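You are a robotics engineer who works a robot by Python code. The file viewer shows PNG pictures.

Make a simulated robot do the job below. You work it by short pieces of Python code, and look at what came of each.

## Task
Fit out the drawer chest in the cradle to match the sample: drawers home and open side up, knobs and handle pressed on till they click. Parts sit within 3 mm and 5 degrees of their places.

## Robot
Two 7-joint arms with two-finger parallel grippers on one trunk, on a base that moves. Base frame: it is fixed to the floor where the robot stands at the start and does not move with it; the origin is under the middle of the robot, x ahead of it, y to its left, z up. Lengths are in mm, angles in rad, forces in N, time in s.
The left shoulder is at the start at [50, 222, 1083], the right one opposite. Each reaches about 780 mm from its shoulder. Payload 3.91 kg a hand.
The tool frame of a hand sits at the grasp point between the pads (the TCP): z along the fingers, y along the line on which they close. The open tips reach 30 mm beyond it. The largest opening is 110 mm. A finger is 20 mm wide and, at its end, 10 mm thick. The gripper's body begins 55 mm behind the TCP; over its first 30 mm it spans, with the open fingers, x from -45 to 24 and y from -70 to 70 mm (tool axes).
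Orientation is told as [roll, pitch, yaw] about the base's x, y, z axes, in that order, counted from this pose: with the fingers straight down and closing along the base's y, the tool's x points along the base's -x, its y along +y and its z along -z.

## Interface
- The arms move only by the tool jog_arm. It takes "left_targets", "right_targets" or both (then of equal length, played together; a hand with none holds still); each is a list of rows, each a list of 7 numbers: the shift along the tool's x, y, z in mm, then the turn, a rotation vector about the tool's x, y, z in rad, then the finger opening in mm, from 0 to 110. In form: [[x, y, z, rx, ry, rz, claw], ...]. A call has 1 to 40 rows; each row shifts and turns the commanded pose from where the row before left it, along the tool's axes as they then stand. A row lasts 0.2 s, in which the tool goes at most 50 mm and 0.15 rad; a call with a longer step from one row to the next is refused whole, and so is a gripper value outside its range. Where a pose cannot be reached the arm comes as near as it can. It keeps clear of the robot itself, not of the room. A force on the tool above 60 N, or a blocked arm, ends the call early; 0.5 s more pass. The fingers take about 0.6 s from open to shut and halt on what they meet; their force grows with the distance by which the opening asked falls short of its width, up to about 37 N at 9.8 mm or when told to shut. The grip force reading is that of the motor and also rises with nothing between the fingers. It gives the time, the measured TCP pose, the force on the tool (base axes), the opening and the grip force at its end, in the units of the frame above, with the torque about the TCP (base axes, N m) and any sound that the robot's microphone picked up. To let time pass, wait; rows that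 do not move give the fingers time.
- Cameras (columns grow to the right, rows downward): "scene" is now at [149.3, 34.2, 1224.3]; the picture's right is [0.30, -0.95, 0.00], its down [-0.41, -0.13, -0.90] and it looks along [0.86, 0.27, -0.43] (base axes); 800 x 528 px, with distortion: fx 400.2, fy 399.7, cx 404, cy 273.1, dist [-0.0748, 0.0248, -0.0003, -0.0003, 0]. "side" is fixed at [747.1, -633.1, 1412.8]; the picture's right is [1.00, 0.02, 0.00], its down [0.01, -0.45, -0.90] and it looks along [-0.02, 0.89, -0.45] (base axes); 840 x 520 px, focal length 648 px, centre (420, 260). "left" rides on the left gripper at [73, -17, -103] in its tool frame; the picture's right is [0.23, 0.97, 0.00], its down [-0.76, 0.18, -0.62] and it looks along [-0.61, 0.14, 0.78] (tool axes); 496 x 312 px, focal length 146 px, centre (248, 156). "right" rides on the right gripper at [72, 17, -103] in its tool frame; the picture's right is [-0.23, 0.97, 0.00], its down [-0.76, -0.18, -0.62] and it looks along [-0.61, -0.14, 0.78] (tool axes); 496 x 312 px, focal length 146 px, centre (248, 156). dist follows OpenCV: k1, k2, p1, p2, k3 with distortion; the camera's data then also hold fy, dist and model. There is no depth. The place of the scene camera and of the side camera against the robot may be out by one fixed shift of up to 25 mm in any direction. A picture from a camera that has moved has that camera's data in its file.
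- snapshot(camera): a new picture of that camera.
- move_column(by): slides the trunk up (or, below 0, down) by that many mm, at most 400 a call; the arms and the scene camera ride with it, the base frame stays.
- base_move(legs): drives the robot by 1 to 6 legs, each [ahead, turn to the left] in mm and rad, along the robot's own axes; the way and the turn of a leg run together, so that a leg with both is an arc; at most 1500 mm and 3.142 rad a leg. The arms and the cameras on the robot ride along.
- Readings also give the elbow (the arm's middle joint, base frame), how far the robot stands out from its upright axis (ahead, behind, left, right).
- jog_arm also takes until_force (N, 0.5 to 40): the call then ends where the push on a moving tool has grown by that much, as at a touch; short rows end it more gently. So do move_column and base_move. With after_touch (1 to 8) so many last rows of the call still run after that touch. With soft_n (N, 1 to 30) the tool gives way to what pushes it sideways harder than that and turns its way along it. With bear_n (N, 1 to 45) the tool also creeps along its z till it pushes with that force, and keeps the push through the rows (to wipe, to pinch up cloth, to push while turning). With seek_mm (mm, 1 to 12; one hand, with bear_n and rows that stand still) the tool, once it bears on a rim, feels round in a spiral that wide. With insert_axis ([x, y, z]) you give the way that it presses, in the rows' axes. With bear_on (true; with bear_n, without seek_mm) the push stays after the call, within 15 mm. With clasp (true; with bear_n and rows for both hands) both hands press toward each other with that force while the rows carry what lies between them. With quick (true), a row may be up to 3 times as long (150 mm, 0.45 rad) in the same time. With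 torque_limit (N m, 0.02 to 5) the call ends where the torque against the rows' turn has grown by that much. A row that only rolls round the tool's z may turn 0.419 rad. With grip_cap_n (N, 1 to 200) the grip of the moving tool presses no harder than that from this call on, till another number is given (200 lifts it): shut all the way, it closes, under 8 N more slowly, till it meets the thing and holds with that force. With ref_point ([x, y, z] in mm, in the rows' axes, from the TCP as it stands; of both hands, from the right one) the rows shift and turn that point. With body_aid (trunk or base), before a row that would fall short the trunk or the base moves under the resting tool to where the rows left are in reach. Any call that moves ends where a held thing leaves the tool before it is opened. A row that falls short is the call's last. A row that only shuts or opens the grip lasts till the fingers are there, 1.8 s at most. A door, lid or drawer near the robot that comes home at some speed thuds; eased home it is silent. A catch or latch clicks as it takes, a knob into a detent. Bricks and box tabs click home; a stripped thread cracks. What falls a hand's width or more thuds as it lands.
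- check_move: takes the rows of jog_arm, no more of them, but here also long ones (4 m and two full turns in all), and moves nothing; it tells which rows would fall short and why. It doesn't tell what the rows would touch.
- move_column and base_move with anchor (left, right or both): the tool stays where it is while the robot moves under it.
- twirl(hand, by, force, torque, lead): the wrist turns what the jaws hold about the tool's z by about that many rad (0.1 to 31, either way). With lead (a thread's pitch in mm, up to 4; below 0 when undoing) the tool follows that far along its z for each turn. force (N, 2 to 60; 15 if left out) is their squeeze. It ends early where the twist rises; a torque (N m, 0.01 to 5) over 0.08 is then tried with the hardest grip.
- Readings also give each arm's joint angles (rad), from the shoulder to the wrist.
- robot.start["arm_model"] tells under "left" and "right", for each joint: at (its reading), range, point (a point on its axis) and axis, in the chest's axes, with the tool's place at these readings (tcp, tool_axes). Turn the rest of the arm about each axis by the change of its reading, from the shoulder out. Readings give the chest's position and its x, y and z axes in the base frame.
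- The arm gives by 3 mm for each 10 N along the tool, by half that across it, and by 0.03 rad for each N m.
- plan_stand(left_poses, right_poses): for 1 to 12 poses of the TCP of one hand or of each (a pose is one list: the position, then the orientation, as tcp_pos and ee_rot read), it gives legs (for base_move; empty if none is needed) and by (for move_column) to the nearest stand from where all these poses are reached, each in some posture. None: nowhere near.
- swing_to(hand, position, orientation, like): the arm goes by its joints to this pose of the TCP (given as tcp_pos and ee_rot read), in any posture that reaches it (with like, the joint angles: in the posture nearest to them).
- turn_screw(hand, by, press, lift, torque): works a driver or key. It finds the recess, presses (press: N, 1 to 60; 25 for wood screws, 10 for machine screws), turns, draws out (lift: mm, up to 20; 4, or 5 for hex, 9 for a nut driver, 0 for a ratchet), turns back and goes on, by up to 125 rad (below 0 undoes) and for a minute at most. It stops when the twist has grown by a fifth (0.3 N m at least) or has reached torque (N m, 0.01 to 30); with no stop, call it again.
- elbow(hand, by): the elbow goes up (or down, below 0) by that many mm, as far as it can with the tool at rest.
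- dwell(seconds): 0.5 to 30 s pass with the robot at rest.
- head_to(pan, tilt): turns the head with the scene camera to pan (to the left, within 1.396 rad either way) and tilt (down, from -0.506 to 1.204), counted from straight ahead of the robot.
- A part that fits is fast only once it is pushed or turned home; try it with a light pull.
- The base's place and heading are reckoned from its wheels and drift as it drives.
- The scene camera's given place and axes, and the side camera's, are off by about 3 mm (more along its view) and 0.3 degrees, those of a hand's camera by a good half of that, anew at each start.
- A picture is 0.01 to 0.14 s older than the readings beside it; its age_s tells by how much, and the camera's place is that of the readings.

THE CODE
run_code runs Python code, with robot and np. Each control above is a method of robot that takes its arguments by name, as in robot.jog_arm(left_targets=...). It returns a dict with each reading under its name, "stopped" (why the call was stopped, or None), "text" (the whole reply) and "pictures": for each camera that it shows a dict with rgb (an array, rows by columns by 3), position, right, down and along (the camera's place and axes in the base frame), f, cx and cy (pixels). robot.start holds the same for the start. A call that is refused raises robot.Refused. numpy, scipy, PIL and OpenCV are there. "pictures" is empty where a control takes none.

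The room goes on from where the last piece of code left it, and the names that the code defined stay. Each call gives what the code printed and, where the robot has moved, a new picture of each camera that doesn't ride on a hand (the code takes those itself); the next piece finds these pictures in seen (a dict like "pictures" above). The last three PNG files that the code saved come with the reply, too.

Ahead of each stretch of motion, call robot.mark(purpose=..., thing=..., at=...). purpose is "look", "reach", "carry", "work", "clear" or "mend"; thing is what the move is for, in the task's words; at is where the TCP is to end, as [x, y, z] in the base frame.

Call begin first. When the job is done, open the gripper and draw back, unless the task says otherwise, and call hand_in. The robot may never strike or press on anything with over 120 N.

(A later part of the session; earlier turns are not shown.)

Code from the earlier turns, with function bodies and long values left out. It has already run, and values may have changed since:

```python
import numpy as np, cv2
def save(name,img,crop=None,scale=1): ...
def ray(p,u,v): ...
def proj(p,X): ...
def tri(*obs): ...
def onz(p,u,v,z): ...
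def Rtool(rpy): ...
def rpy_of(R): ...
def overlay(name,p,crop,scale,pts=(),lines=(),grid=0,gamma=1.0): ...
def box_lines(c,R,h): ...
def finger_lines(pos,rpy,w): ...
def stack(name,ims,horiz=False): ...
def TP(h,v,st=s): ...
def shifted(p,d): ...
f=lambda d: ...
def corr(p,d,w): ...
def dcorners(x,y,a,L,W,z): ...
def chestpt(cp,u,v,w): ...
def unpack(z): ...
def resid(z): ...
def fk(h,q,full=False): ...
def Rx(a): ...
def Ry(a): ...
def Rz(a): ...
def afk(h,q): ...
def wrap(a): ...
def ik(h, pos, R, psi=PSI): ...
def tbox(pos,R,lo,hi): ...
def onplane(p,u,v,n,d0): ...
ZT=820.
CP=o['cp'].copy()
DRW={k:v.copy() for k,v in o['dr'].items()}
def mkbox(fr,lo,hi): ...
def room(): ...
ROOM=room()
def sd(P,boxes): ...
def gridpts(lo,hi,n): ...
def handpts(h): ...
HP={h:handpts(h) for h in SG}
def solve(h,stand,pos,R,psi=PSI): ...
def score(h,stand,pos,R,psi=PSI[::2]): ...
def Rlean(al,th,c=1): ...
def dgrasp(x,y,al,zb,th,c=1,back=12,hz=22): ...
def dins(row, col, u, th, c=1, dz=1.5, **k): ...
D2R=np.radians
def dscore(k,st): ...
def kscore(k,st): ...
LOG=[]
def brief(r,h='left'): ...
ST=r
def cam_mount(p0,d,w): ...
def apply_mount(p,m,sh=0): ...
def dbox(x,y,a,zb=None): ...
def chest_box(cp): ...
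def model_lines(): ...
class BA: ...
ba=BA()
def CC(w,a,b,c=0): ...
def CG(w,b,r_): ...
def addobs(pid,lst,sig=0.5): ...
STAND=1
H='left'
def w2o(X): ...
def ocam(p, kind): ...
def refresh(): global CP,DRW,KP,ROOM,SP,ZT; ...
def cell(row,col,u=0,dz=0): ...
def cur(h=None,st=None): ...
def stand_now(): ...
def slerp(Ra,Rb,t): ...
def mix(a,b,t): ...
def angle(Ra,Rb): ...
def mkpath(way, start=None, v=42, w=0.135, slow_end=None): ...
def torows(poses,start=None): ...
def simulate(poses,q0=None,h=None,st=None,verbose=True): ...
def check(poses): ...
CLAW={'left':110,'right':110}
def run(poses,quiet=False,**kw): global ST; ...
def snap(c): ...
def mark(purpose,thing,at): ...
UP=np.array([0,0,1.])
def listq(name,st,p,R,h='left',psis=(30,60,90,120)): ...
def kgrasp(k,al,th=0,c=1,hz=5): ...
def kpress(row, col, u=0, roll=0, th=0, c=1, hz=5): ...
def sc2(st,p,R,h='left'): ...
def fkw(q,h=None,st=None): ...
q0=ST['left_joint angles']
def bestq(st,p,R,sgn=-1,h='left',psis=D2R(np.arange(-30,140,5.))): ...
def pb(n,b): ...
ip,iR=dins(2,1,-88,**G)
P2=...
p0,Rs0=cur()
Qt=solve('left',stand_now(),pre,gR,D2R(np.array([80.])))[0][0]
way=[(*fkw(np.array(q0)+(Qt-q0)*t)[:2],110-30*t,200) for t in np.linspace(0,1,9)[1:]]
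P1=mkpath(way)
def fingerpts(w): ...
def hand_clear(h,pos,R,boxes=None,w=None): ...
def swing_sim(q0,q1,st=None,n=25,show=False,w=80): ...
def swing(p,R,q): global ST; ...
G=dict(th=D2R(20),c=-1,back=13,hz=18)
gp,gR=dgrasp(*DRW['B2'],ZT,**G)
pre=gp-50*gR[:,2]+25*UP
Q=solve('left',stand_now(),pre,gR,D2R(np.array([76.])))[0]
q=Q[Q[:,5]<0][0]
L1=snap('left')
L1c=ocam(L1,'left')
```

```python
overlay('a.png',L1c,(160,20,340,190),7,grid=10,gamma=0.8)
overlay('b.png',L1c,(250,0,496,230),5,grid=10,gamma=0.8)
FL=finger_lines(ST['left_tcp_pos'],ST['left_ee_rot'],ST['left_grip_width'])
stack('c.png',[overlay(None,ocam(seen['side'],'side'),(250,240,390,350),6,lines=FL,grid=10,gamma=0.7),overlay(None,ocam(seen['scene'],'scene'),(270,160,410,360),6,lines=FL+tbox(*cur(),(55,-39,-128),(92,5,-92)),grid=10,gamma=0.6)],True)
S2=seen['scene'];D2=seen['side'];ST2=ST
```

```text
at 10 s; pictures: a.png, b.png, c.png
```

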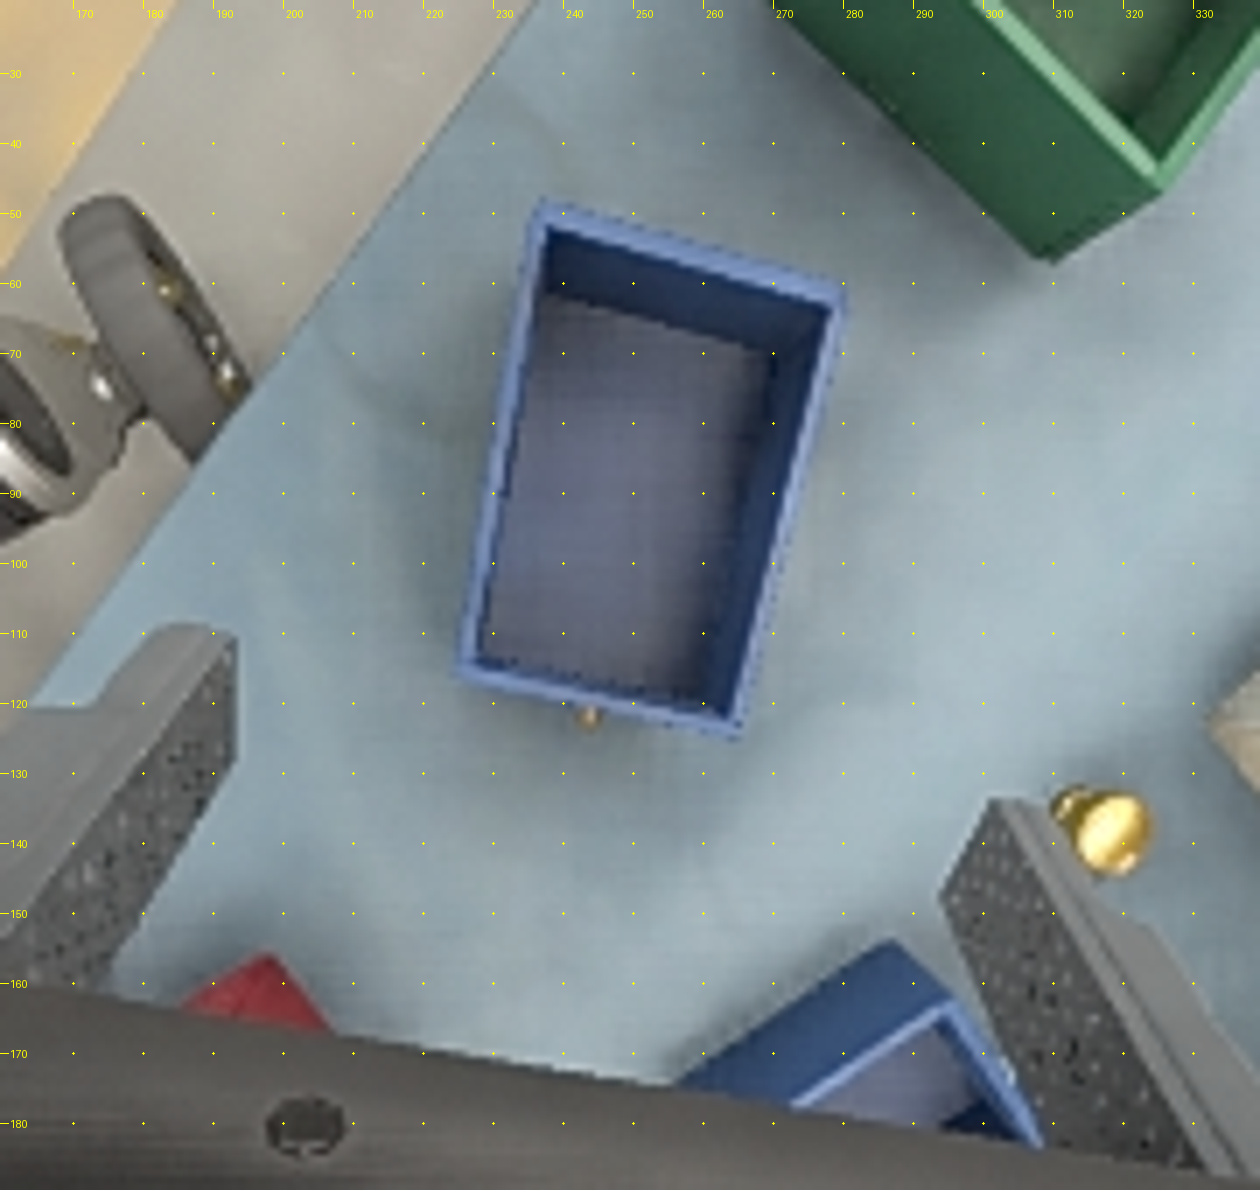

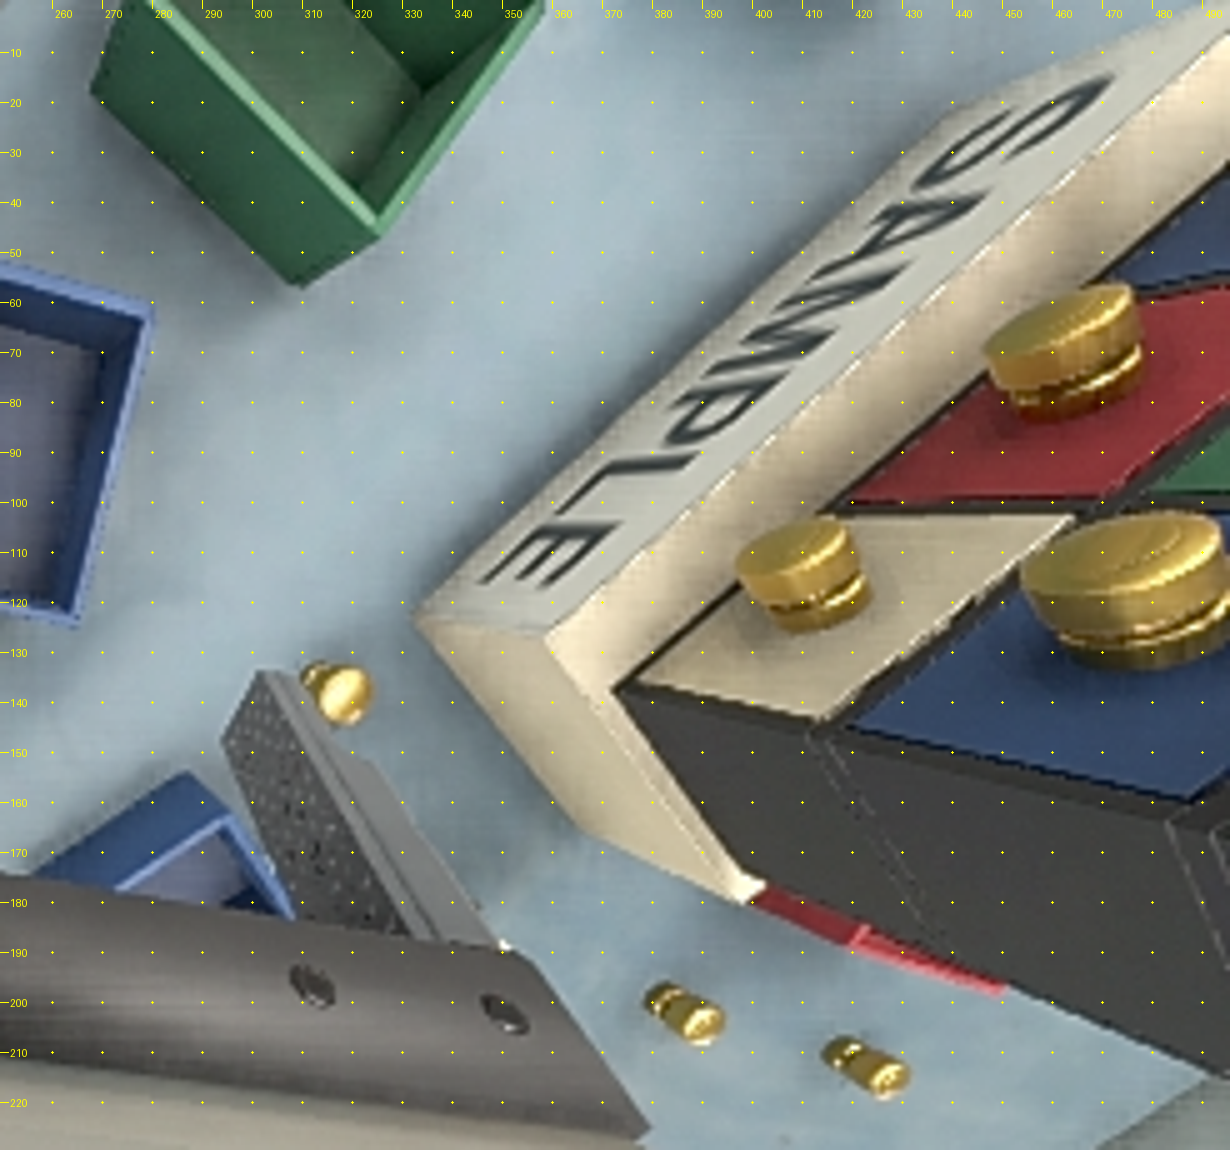

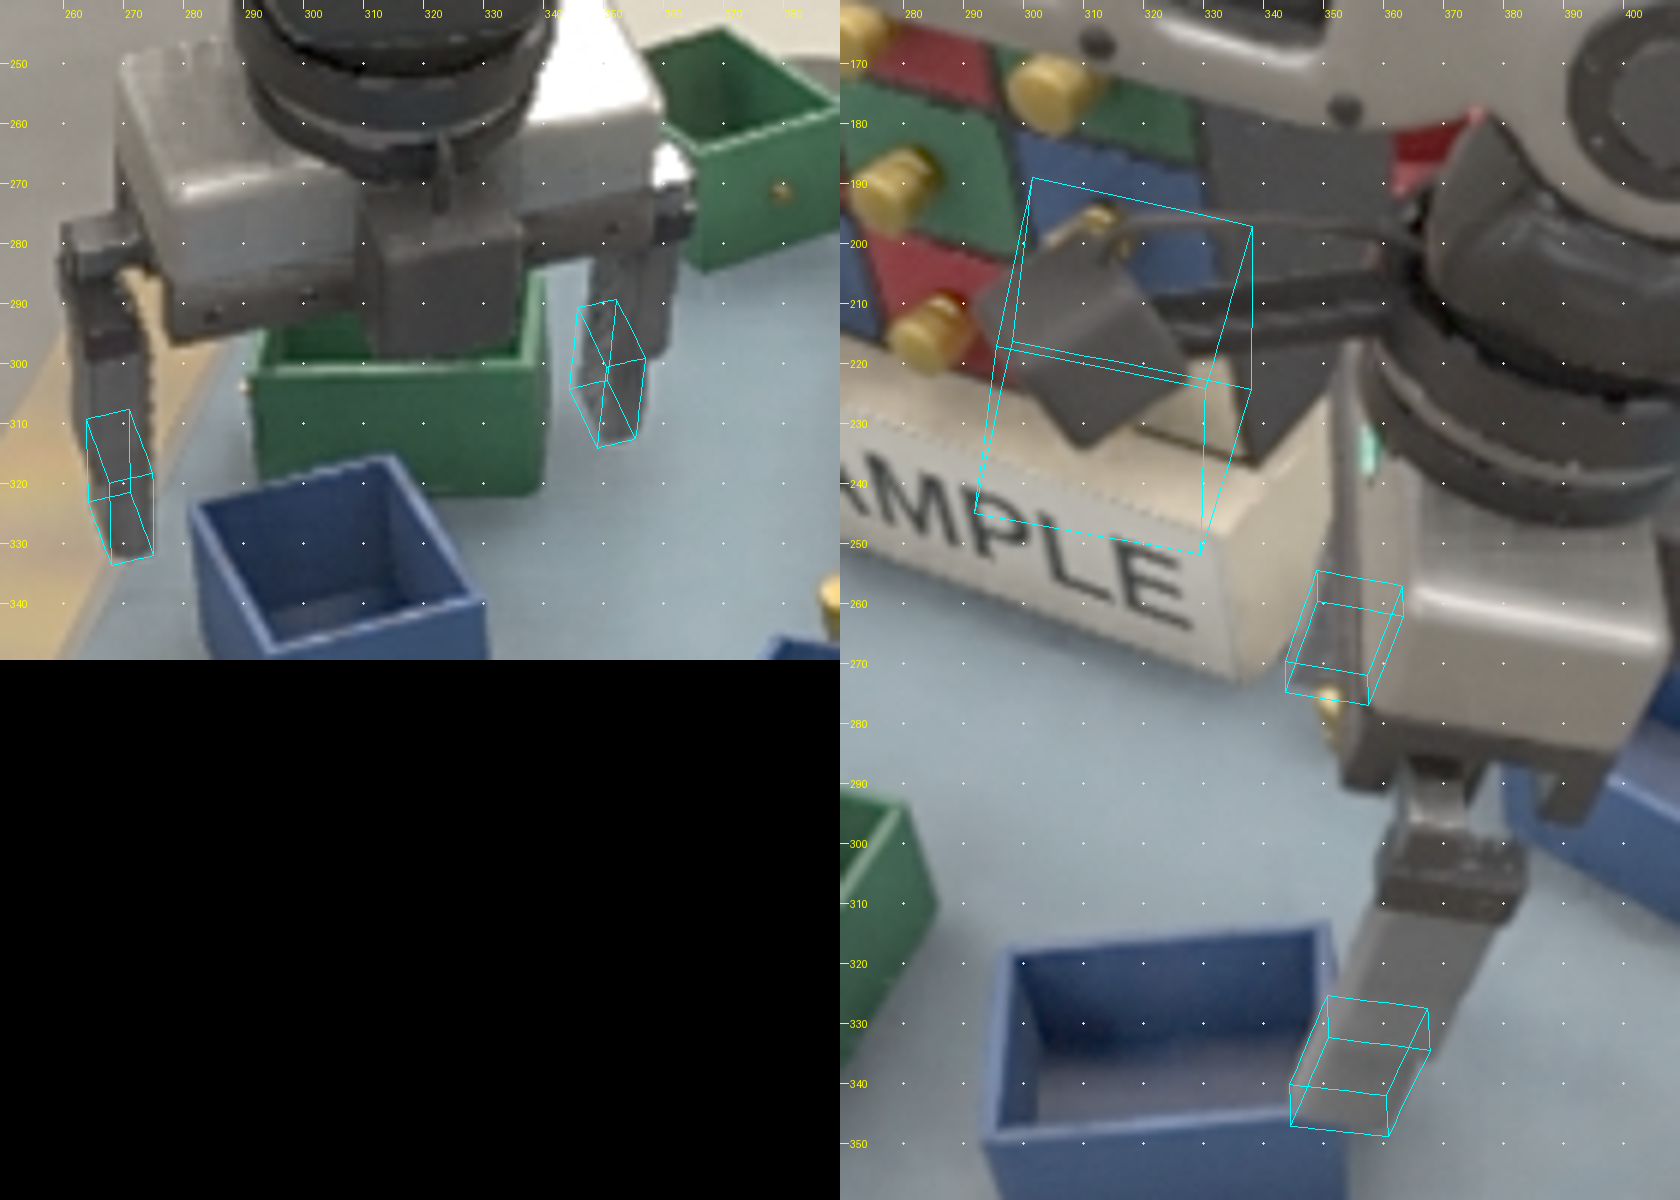

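```python
ba.pics['L1']=(L1,'left',1);ba.pics['S2']=(S2,'scene',1);ba.pics['D2']=(D2,'side',1)
ba.drawer('L1','B2',[(236.5,48),(281,60.5),(265.3,125),(224.5,116.7)],[])
ba.drawer('L1','G2',[(325.7,47)],[(309.7,57.3),(267.6,18)]);ba.drawer('L1','B1',[(295,162.3)],[(287,153.6)]);ba.drawer('L1','R1',[],[(198,155.6)])
addobs('L1',[(CC('sp',0,-1,1),(371.7,137.5)),(('kn','k2'),(319,139)),(('kn','k8'),(390.7,204.2)),(('kn','k7'),(427.7,215.3))],0.6)
addobs('L1',[(('fix',TP('left',v,ST2),1),uv) for v,uv in(((10,-55,30),(193.5,110.7)),((-10,-55,30),(193.3,128)),((10,55,30),(301,133.5)),((-10,55,30),(293.7,147.3)))],0.7)
ba.solve();ba.show('sh','m_scene','m_side','m_left','zt','kh','ddim','cp','odo1');refresh();print(CP)
DL,DW,DH=ba.v['ddim']
U=lambda:Rz(CP[3])[:,0]
gp,gR=dgrasp(*DRW['B2'],ZT,**G)
Pa=mkpath([(gp-18*gR[:,2]+8*UP,gR,76,15),(gp,gR,72)],v=30)
ip,iR=dins(1,2,-86,**G)
Pb=mkpath([(gp+75*UP,gR,0,50),(ip-35*U()+5*UP,iR,0,35),(ip,iR,0)],start=(gp,gR,0))
Pc=[(dins(1,2,-26,**G)[0],iR,0)]
simulate(Pa+Pb+Pc);check(Pa+Pb+Pc)
```

```text
S0 76 rms 0.44 max 2.23; D0 73 rms 0.37 max 1.42; S1 63 rms 0.33 max 1.09; L1 18 rms 0.39 max 0.93; 
sh [-0.85 -4.69 -9.73] +- [1.   1.51 1.32]
m_scene [ 0.22  1.26  3.22 -0.11  1.54  0.17] +- [1.53 1.32 0.98 0.93 1.27 0.99]
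m_side [ 1.44 -0.47  2.16 -1.7  -0.85  0.31] +- [1.3  1.27 1.77 0.81 1.44 1.11]
m_left [ 0.43  0.56 -0.69 -2.42  1.66  2.44] +- [0.5  0.52 0.57 2.53 2.17 1.88]
zt [819.91] +- [0.77]
kh [18.88] +- [0.41]
ddim [77.76 55.34 41.34] +- [0.22 0.21 0.22]
cp [ 738.01  -54.44 1036.58  -43.55] +- [1.05 0.62 0.48 2.66]
odo1 [0.01 5.81 9.99] +- [0.66 0.22 0.91]
[ 737.4  -60.6 1036.6   -0.1]
sim: rows 26 margin 0.29@10 arm clear 97@25 step 0.23@25 hand clear 23@25 q [1.63, 0.56, -1.84, 1.6, 1.26, -1.3, -1.64]
check: every row is in reach
at 10 s; pictures: scene, side
```

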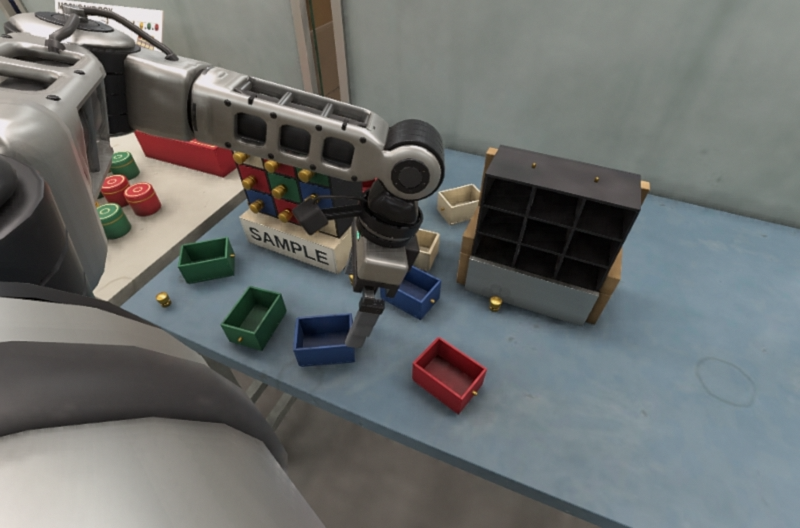

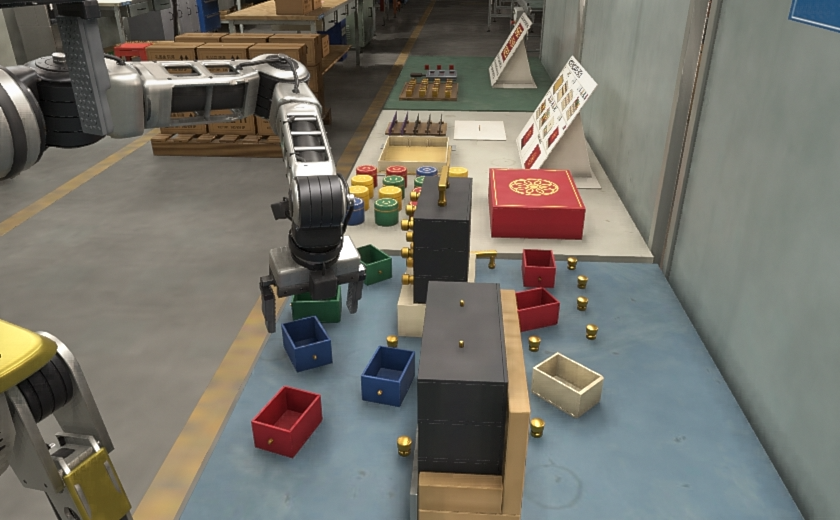

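```python
def grip(c=0,**kw):
    global ST
    r=robot.jog_arm(**{H+'_targets':[[0,0,0,0,0,0,c]]},**kw);ST=r;CLAW[H]=c;LOG.append(r);brief(r,H);return r
def hold_drawer(k):
    # pose of the drawer (bottom centre, x = pin side) in the tool frame, centred between the pads
    p,R=cur();x,y,a=DRW[k];Rd=Rz(a);yt=R[:,1]*np.sign(R[:,1]@Rd[:,1]);xd=np.cross(yt,UP);xd/=np.linalg.norm(xd);Rd=np.c_[xd,yt,np.cross(xd,yt)]
    c=np.array([x,y,ZT]);l=R.T@(c-p);cm=R.T@(c+30*UP-p);l[1]=0
    return l,R.T@Rd
def dpose(held,row,col,u,dz=1.6,dv=0):
    Rd=Rz(CP[3]+np.pi);c=cell(row,col,u+DL/2,dz)+dv*Rz(CP[3])[:,1];R=Rd@held[1].T;return c-R@held[0],R
def held_lines(held,st=None):
    p,R=cur(st=st);Rd=R@held[1];return box_lines(p+R@held[0]+Rd[:,2]*DH/2,Rd,np.array([DL,DW,DH])/2)
def cell_lines():
    L=box_lines(*chest_box(CP))
    for r_ in range(3):
        for c in range(3):
            q=[cell(r_,c,0,z)+Rz(CP[3])[:,1]*v for v,z in((29.5,0),(-29.5,0),(-29.5,44.7),(29.5,44.7))];L+=[(q[i],q[(i+1)%4]) for i in range(4)]
    return L
def crop_at(cam,X,w,h):
    u,v=proj(cam,X)[0];return (int(u-w/2),int(v-h/2),int(u+w/2),int(v+h/2))
mark('reach','blue drawer',gp)
run(Pa);grip(0)
HELD=hold_drawer('B2');print(HELD)
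if 50<ST['left_grip_width']<58:
    ip,iR=dpose(HELD,1,2,-86);p,R=cur()
    mark('carry','blue drawer',dpose(HELD,1,2,-26)[0])
    run(mkpath([(p+75*UP,R,0,50),(ip-35*U()+5*UP,iR,0,35),(ip,iR,0)]))
L2=snap('left');S3=snap('scene');D3=snap('side');ST3=ST
LL=cell_lines()+held_lines(HELD)
overlay('a.png',ocam(L2,'left'),(140,0,380,170),5.5,lines=LL,gamma=0.6)
X=cell(1,2,-30,20)
c1=ocam(S3,'scene');c2=ocam(D3,'side')
overlay('b.png',c2,crop_at(c2,X,170,150),7,lines=LL,gamma=0.6)
overlay('c.png',c1,crop_at(c1,X,200,160),6,lines=LL,gamma=0.6)
```

```text
t 12.0 | tcp_pos [571.1, 164.1, 865.8] | ee_rot [-0.003, 0.347, -1.118] | force [0.6, 1.0, 0.0] | ft_torque [0.0, 0.01, 0.01] | grip_width 72.3 | grasp_force 0.0 | joint angles [1.199, 1.243, -1.784, 1.993, 1.265, -1.461, 0.162] | elbow [512.0, 348.2, 1178.2]
   STOP: None {"left joints allow a turn about the tool's z of": [3.142, -2.793]}
   err [ 0.4  2.2 -0.3] 0.009
t 12.9 | tcp_pos [571.1, 164.1, 865.6] | ee_rot [-0.004, 0.348, -1.115] | force [0.0, -0.1, 0.4] | ft_torque [-0.03, 0.02, 0.0] | grip_width 55.9 | grasp_force 37.0 | joint angles [1.199, 1.241, -1.784, 1.993, 1.265, -1.461, 0.162] | elbow [512.9, 345.6, 1176.7]
   STOP: None {'left_mean force': [-0.35, -0.04, 0.01], 'right_mean force': [-0.23, 0.13, -0.05], "left joints allow a turn about the tool's z of": [3.142, -2.793]}
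(array([16.8,  0. , 54.7]), array([[-0.9, -0. ,  0.3],
       [ 0. ,  1. ,  0. ],
       [-0.3,  0. , -0.9]]))
t 17.3 | tcp_pos [653.2, -120.7, 989.4] | ee_rot [-0.006, 0.348, 3.089] | force [-0.5, 1.0, 0.1] | ft_torque [0.02, 0.01, 0.01] | grip_width 55.9 | grasp_force 36.9 | joint angles [1.548, 0.592, -1.723, 1.81, 1.161, -1.447, -1.473] | elbow [597.0, 169.8, 1211.2]
   STOP: None {"left joints allow a turn about the tool's z of": [1.571, -4.887]}
   err [ 0.6 -2.5  1.2] 0.006
at 17 s; pictures: scene, side, a.png, b.png, c.png
```

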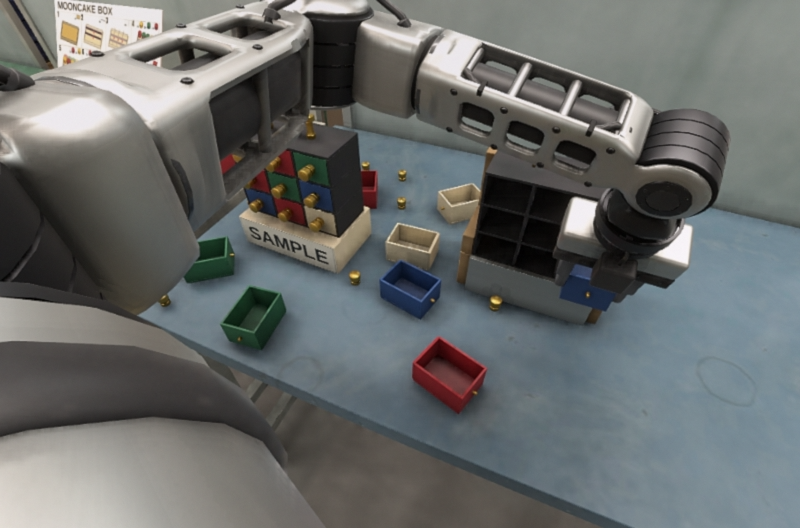

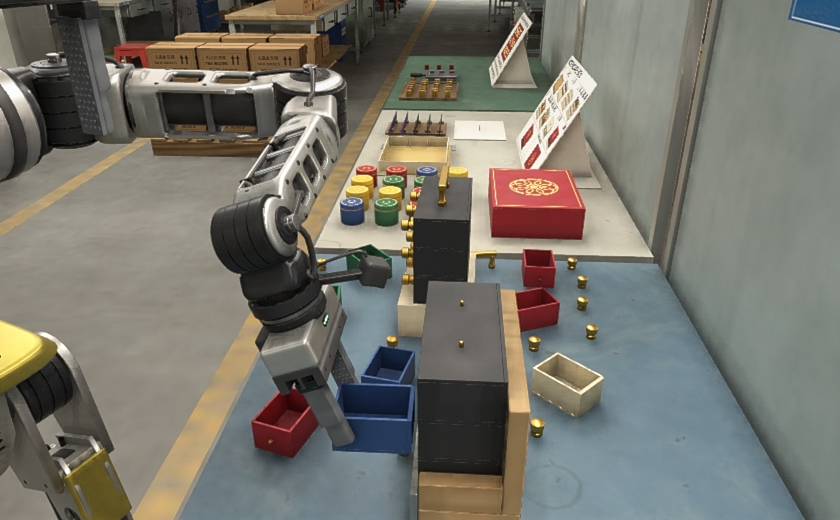

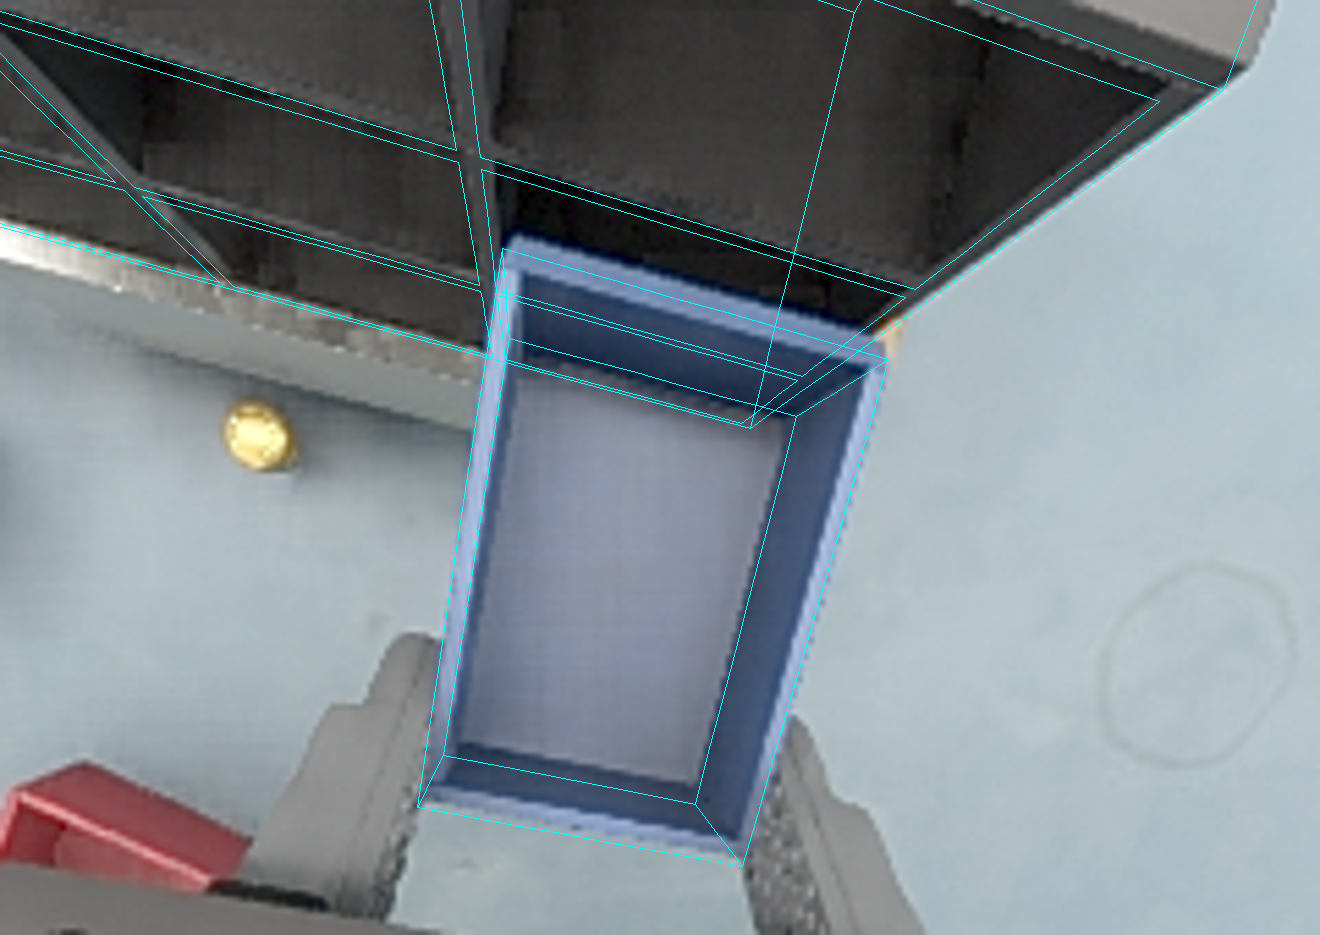

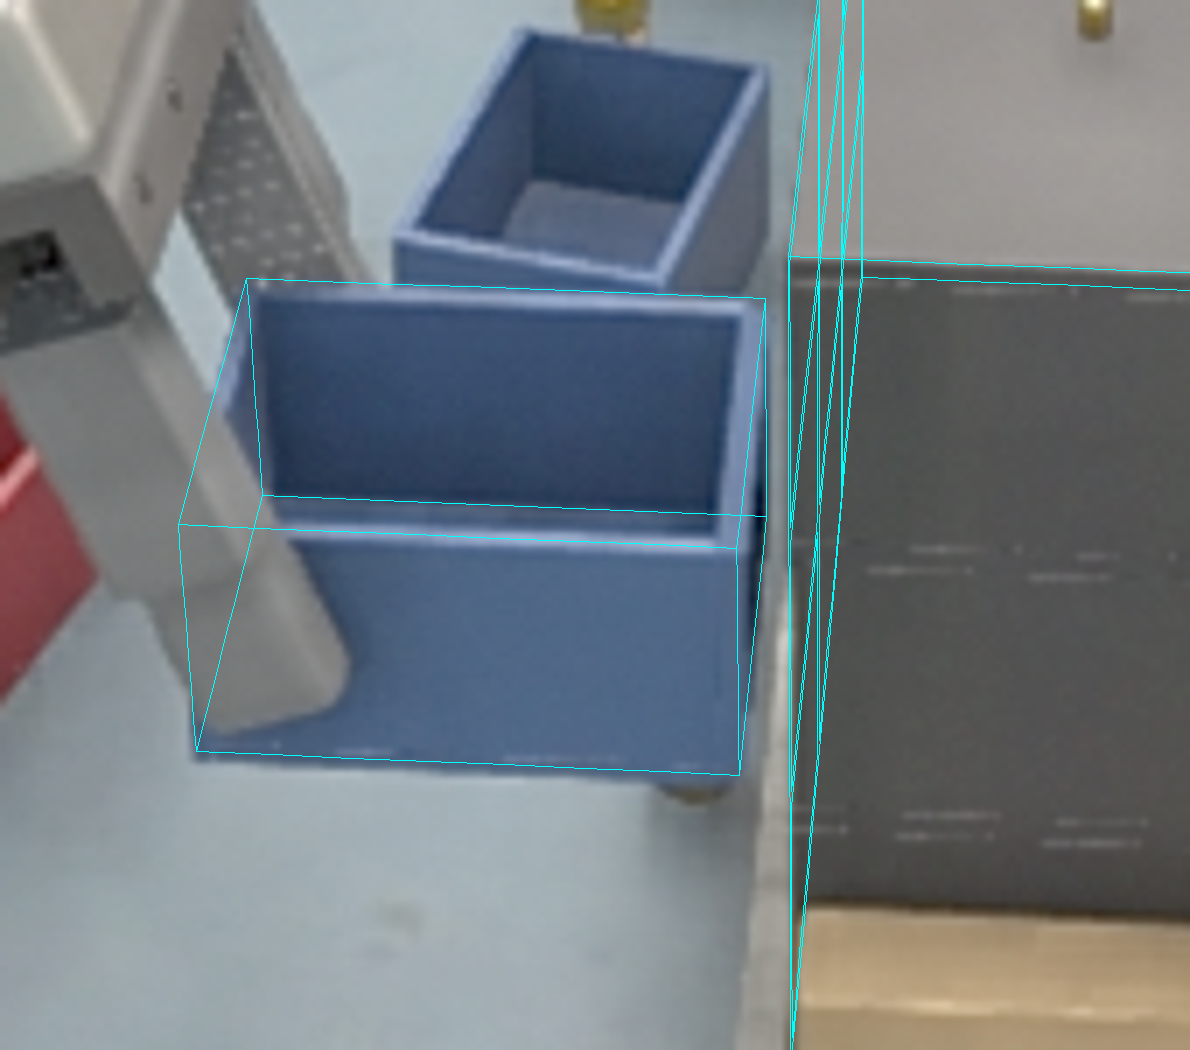

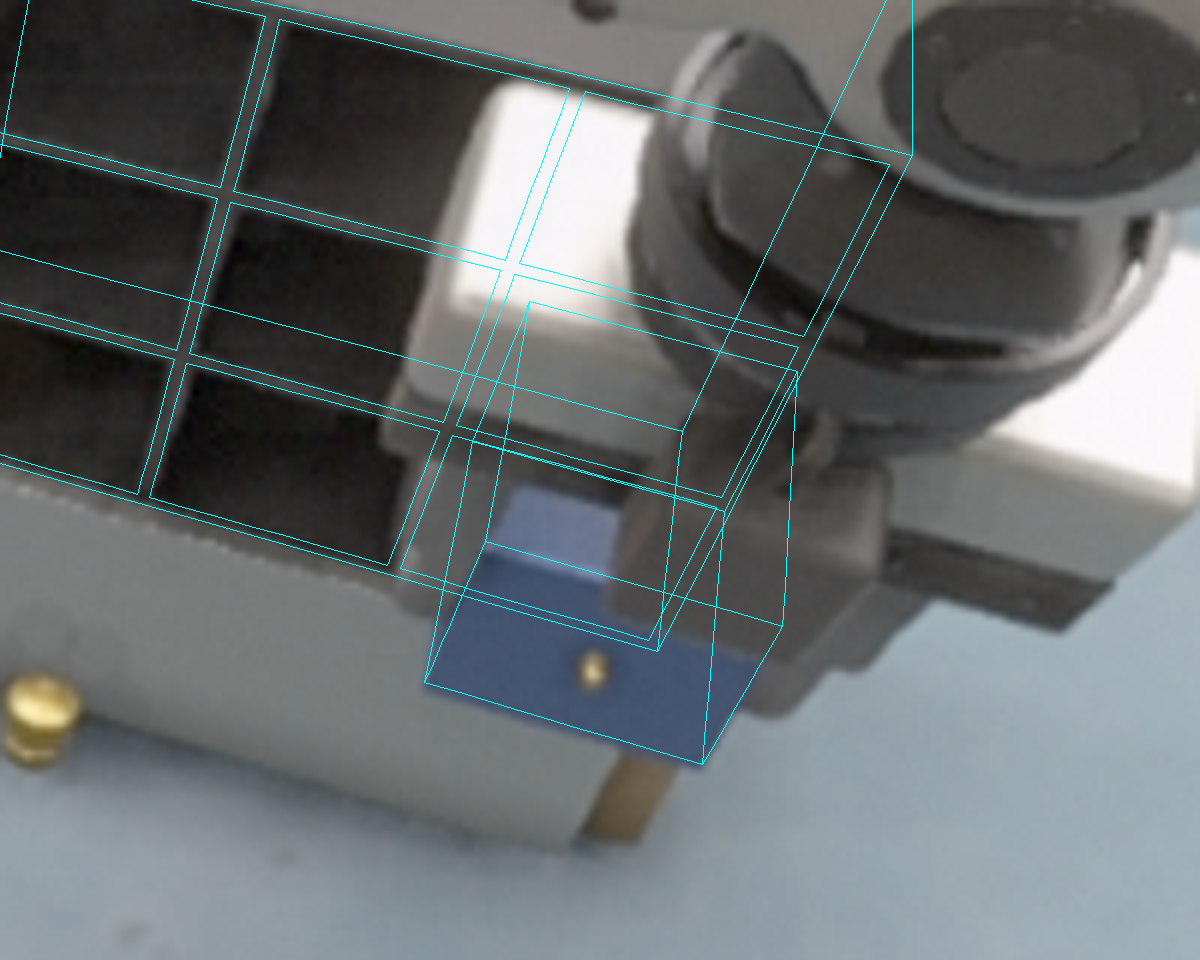

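```python
L2c=ocam(L2,'left')
overlay('a.png',L2c,(215,0,385,100),8,grid=10,gamma=0.5)
overlay('b.png',L2c,(60,0,240,100),7.5,grid=10,gamma=0.5)
overlay('c.png',L2c,(195,90,315,170),9,grid=10,gamma=0.7)
print(ST['text'])
```

```text
t: 17.3
left_tcp_pos: [653.2, -120.7, 989.4]
left_ee_rot: [-0.006, 0.348, 3.089]
left_force: [-0.5, 1.0, 0.1]
left_ft_torque: [0.02, 0.01, 0.01]
left_grip_width: 55.9
left_grasp_force: 36.9
left_joint angles: [1.548, 0.592, -1.723, 1.81, 1.161, -1.447, -1.473]
left_elbow: [597.0, 169.8, 1211.2]
right_tcp_pos: [490.2, -264.5, 1313.8]
right_ee_rot: [-0.001, -0.001, -0.445]
right_force: [-0.2, 0.6, -0.1]
right_ft_torque: [-0.01, 0.0, 0.0]
right_grip_width: 109.8
right_grasp_force: 0.0
right_joint angles: [2.108, 0.325, -1.354, 1.386, 2.046, -2.012, 1.225]
right_elbow: [293.1, -431.0, 1375.0]
left joints allow a turn about the tool's z of: [1.571, -4.887]
trunk travel left (down, up): [-465.0, 17.0]
robot x, y, heading: [155.5, -35.2, -0.451]
stands out: [529.0, 293.0, 433.0, 366.0]
chest position: [159.0, -35.1, 1220.4]
chest axes: [[0.9025, -0.4308, -0.0001], [0.4308, 0.9025, 0.0], [0.0001, 0.0, 1.0]]
head pan, tilt: [0.799, 0.801]
at 17 s; pictures: a.png, b.png, c.png
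```

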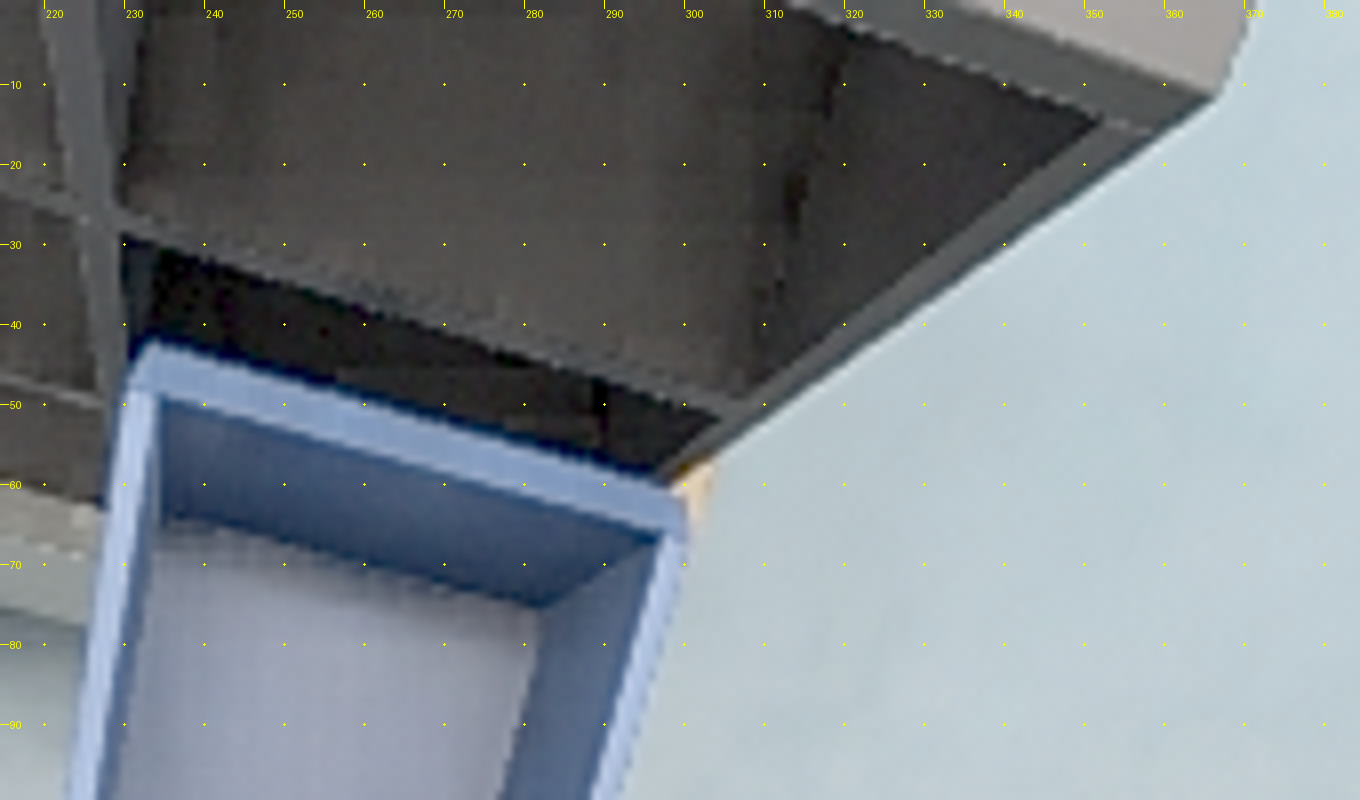

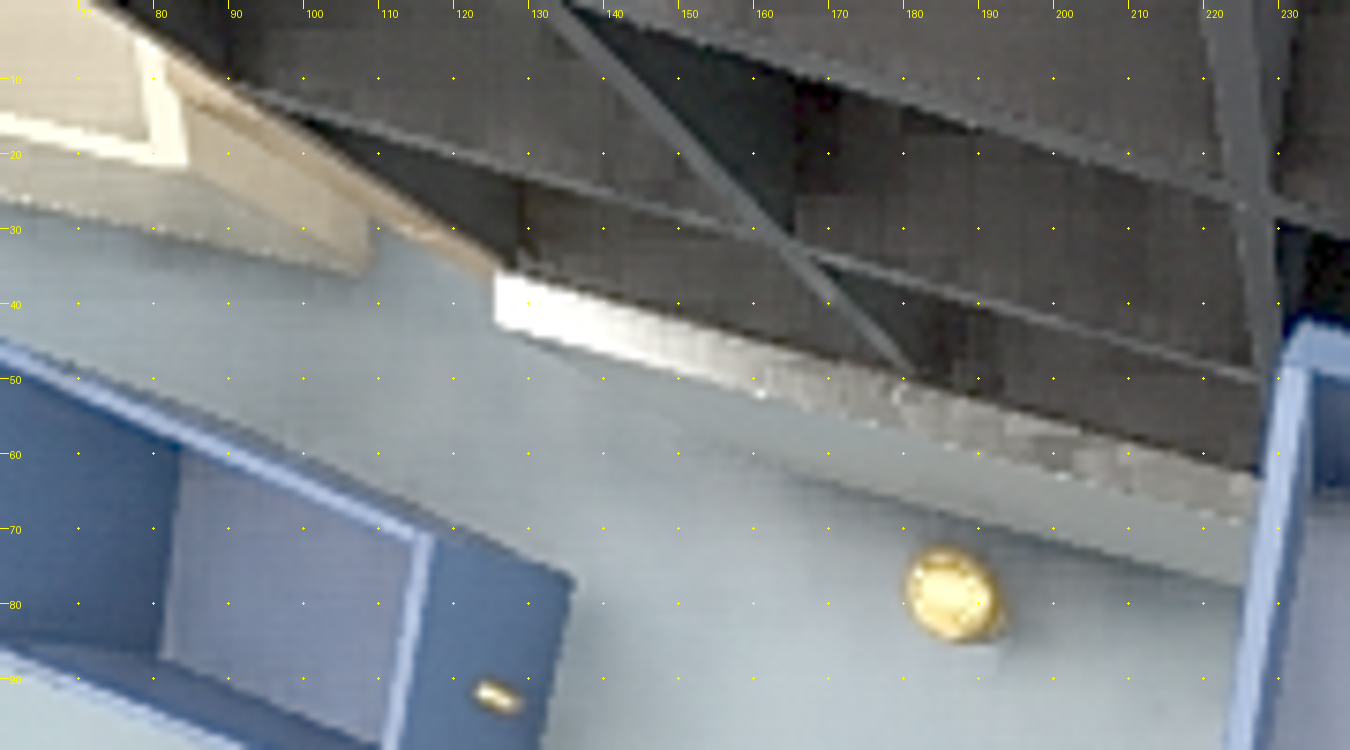

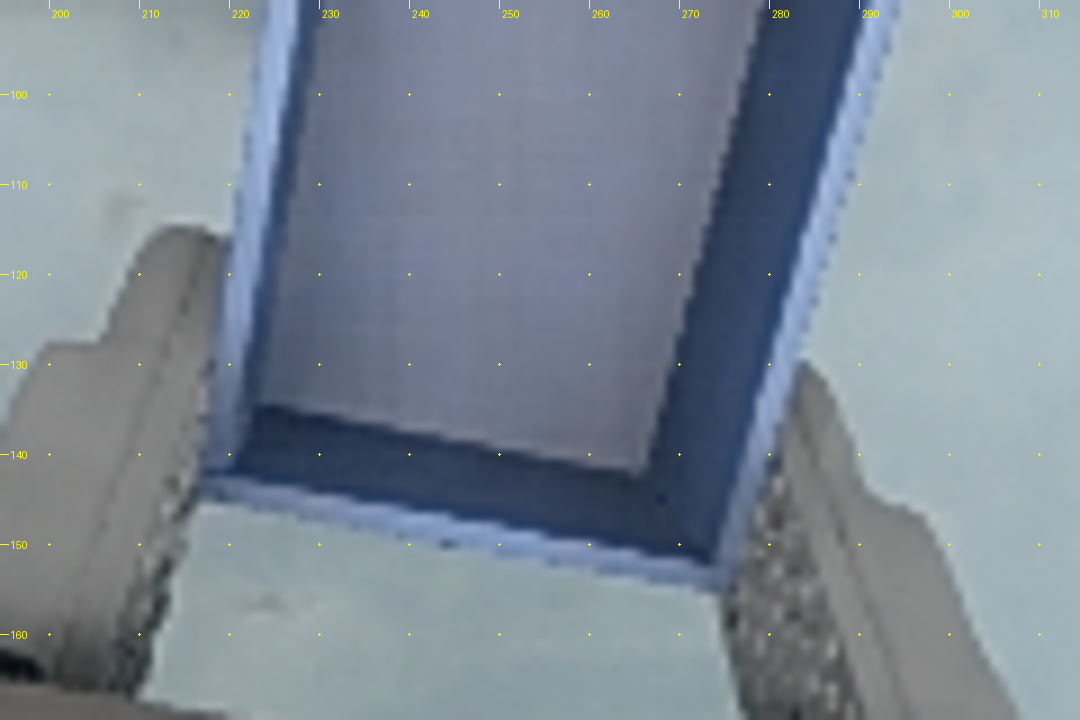

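```python
_cam=BA.cam
def cam2(s_,pid,v=None):
    v=v or s_.v;q=_cam(s_,pid,v)
    if 'e_'+pid in v: e=v['e_'+pid];q=corr(q,e[:3],e[3:]*1e-3)
    return q
BA.cam=cam2
def addpic(pid,p,kind):
    ba.pics[pid]=(p,kind,STAND)
    if kind!='side': ba.add('e_'+pid,np.zeros(6),[.35]*3+[1.5]*3 if kind!='scene' else [.35]*3+[.7]*3)
addpic('L2',L2,'left');ba.add('e_L1',np.zeros(6),[.35]*3+[1.5]*3)
ba.add('wall',3,0.4)
def CI(b,r_,sv,sz): # corner of an opening next to divider b (-3,-1,1,3), shelf r_ (0 top..3)
    return ('cp',lambda v:(0,b*v['grid'][0]/2+sv*v['wall'][0]/2,-v['grid'][2]-(r_-1)*v['grid'][1]+sz*v['wall'][0]/2))
addobs('L2',[(CC('cp',0,-1),(367,11.3)),(CI(-3,0,1,-1),(352.3,14.7)),(CI(-1,1,-1,-1),(229.3,28.5)),(CI(-3,1,1,-1),(304.3,51.7)),(CG('cp',-1,0),(226.3,26.7)),(CG('cp',1,1),(164.3,32.2)),(('kn','k3'),(186.2,78.7))],0.6)
ba.drawer('L2','B1',[(117.3,70.5)],[(136.3,76.7)],0.7)
ba.extra=[lambda v:np.array([v['cdim'][1]-3*v['grid'][0]-v['wall'][0],v['cdim'][2]-3*v['grid'][1]-v['wall'][0],v['grid'][2]-v['grid'][1]-v['wall'][0]/2])/0.15]
ba.solve();ba.show('sh','m_left','e_L2','zt','ddim','cdim','grid','wall','cp','odo1');refresh();print(CP,CP[3])
def bacam(pid):
    q=ba.cam(pid);R,t=ba.T(STAND);q['position']=R.T@(q['position']-t)
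    for k in('right','down','along'): q[k]=R.T@q[k]
    return q
def toC(X): return Rz(CP[3]).T@(np.array(X)-CP[:3])
c=bacam('L2');p,R=cur();top=(p+R@HELD[0])[2]+42
for uv in((216.3,145),(275,155.5),(230.3,46.5),(300.5,64),(232.7,42),(299.3,60.3)): print(toC(onz(c,*uv,top)))
print('model bottom centre',toC(p+R@HELD[0]),'floor',toC(cell(1,2)))
```

```text
S0 76 rms 0.45 max 2.16; D0 73 rms 0.36 max 1.34; S1 63 rms 0.33 max 1.14; L1 18 rms 0.40 max 1.07; L2 9 rms 0.36 max 0.90; 
sh [-0.29 -5.03 -9.29] +- [0.9  1.48 1.28]
m_left [ 0.16  0.67 -0.17 -2.89  1.59  1.46] +- [0.48 0.52 0.5  2.4  1.91 1.83]
e_L2 [-0.17  0.11 -0.09  0.48  0.52  0.37] +- [0.34 0.33 0.33 1.39 1.43 1.43]
zt [819.39] +- [0.71]
ddim [77.87 55.46 41.42] +- [0.22 0.2  0.21]
cdim [ 83.59 189.19 147.11] +- [0.44 0.48 0.52]
grid [61.82 47.81 49.8 ] +- [0.17 0.18 0.2 ]
wall [3.73] +- [0.2]
cp [ 738.89  -55.08 1036.56  -42.82] +- [0.88 0.47 0.45 2.37]
odo1 [0.2  5.73 9.65] +- [0.63 0.2  0.89]
[ 738.1  -61.2 1036.6   -0.1] -0.05247037023513377
[-85.2 -36.5 -50.9]
[-84.6 -90.8 -50.9]
[-10.6 -35.5 -50.9]
[ -8.8 -89.8 -50.9]
[ -7.5 -36.7 -50.9]
[ -6.7 -88.1 -50.9]
model bottom centre [-47.2 -63.6 -92.9] floor [  0.  -62.  -95.7]
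at 17 s; pictures: none, as the robot has not moved
```

```python
c2=ocam(D3,'side');cr=crop_at(c2,X,170,150);print(cr)
overlay('a.png',c2,(380,400,470,475),14,grid=10,gamma=0.55)
def onv(cam,u,v,vv):
    n=Rz(CP[3])[:,1];return toC(onplane(cam,u,v,n,CP[:3]@n+vv))
g=D3['rgb'].astype(float).mean(2)
for u0,u1 in((424,436),(440,455),(455,470),(470,495)):
    col=g[370:475,u0:u1].max(1);pk=[370+i for i in range(3,len(col)-1) if col[i]>=col[i-1] and col[i]>col[i+1] and col[i]>np.median(col)+7]
    print(u0,[(v,round(onv(c2,u0+np.argmax(g[v,u0:u1]),v,-94.8)[2],1)) for v in pk])
for u in(375,395): print(u,[(v,D3['rgb'][v,u].tolist()) for v in list(range(414,424))+list(range(448,457))])
```

```text
(304, 342, 474, 492)
424 [(375, np.float64(4.4)), (378, np.float64(0.9)), (382, np.float64(-3.8)), (420, np.float64(-48.3)), (423, np.float64(-52.1)), (458, np.float64(-96.4)), (460, np.float64(-99.6)), (473, np.float64(-117.0))]
440 [(376, np.float64(4.3)), (379, np.float64(0.7)), (383, np.float64(-4.0)), (420, np.float64(-48.0)), (424, np.float64(-52.3)), (458, np.float64(-95.9)), (462, np.float64(-100.5))]
455 [(379, np.float64(1.0)), (384, np.float64(-4.1)), (421, np.float64(-48.3)), (424, np.float64(-52.1)), (459, np.float64(-96.4)), (462, np.float64(-100.0))]
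470 [(373, np.float64(8.4)), (376, np.float64(5.1)), (380, np.float64(0.7)), (384, np.float64(-4.1)), (422, np.float64(-48.2)), (425, np.float64(-52.3)), (460, np.float64(-96.4)), (463, np.float64(-100.4))]
375 [(414, [36, 48, 72]), (415, [38, 51, 77]), (416, [32, 48, 77]), (417, [47, 65, 101]), (418, [104, 126, 168]), (419, [92, 114, 157]), (420, [40, 61, 98]), (421, [33, 53, 86]), (422, [37, 56, 88]), (423, [36, 55, 87]), (448, [37, 57, 89]), (449, [38, 58, 89]), (450, [37, 57, 87]), (451, [32, 50, 77]), (452, [59, 76, 96]), (453, [132, 149, 163]), (454, [129, 146, 157]), (455, [125, 143, 152]), (456, [125, 142, 152])]
395 [(414, [14, 27, 49]), (415, [36, 51, 78]), (416, [31, 48, 78]), (417, [29, 47, 78]), (418, [60, 79, 115]), (419, [110, 132, 172]), (420, [82, 105, 144]), (421, [38, 59, 95]), (422, [35, 56, 89]), (423, [38, 58, 90]), (448, [38, 59, 89]), (449, [38, 58, 89]), (450, [36, 56, 87]), (451, [36, 56, 85]), (452, [38, 56, 81]), (453, [64, 79, 97]), (454, [107, 121, 132]), (455, [109, 123, 130]), (456, [105, 120, 126])]
at 17 s; pictures: a.png
```

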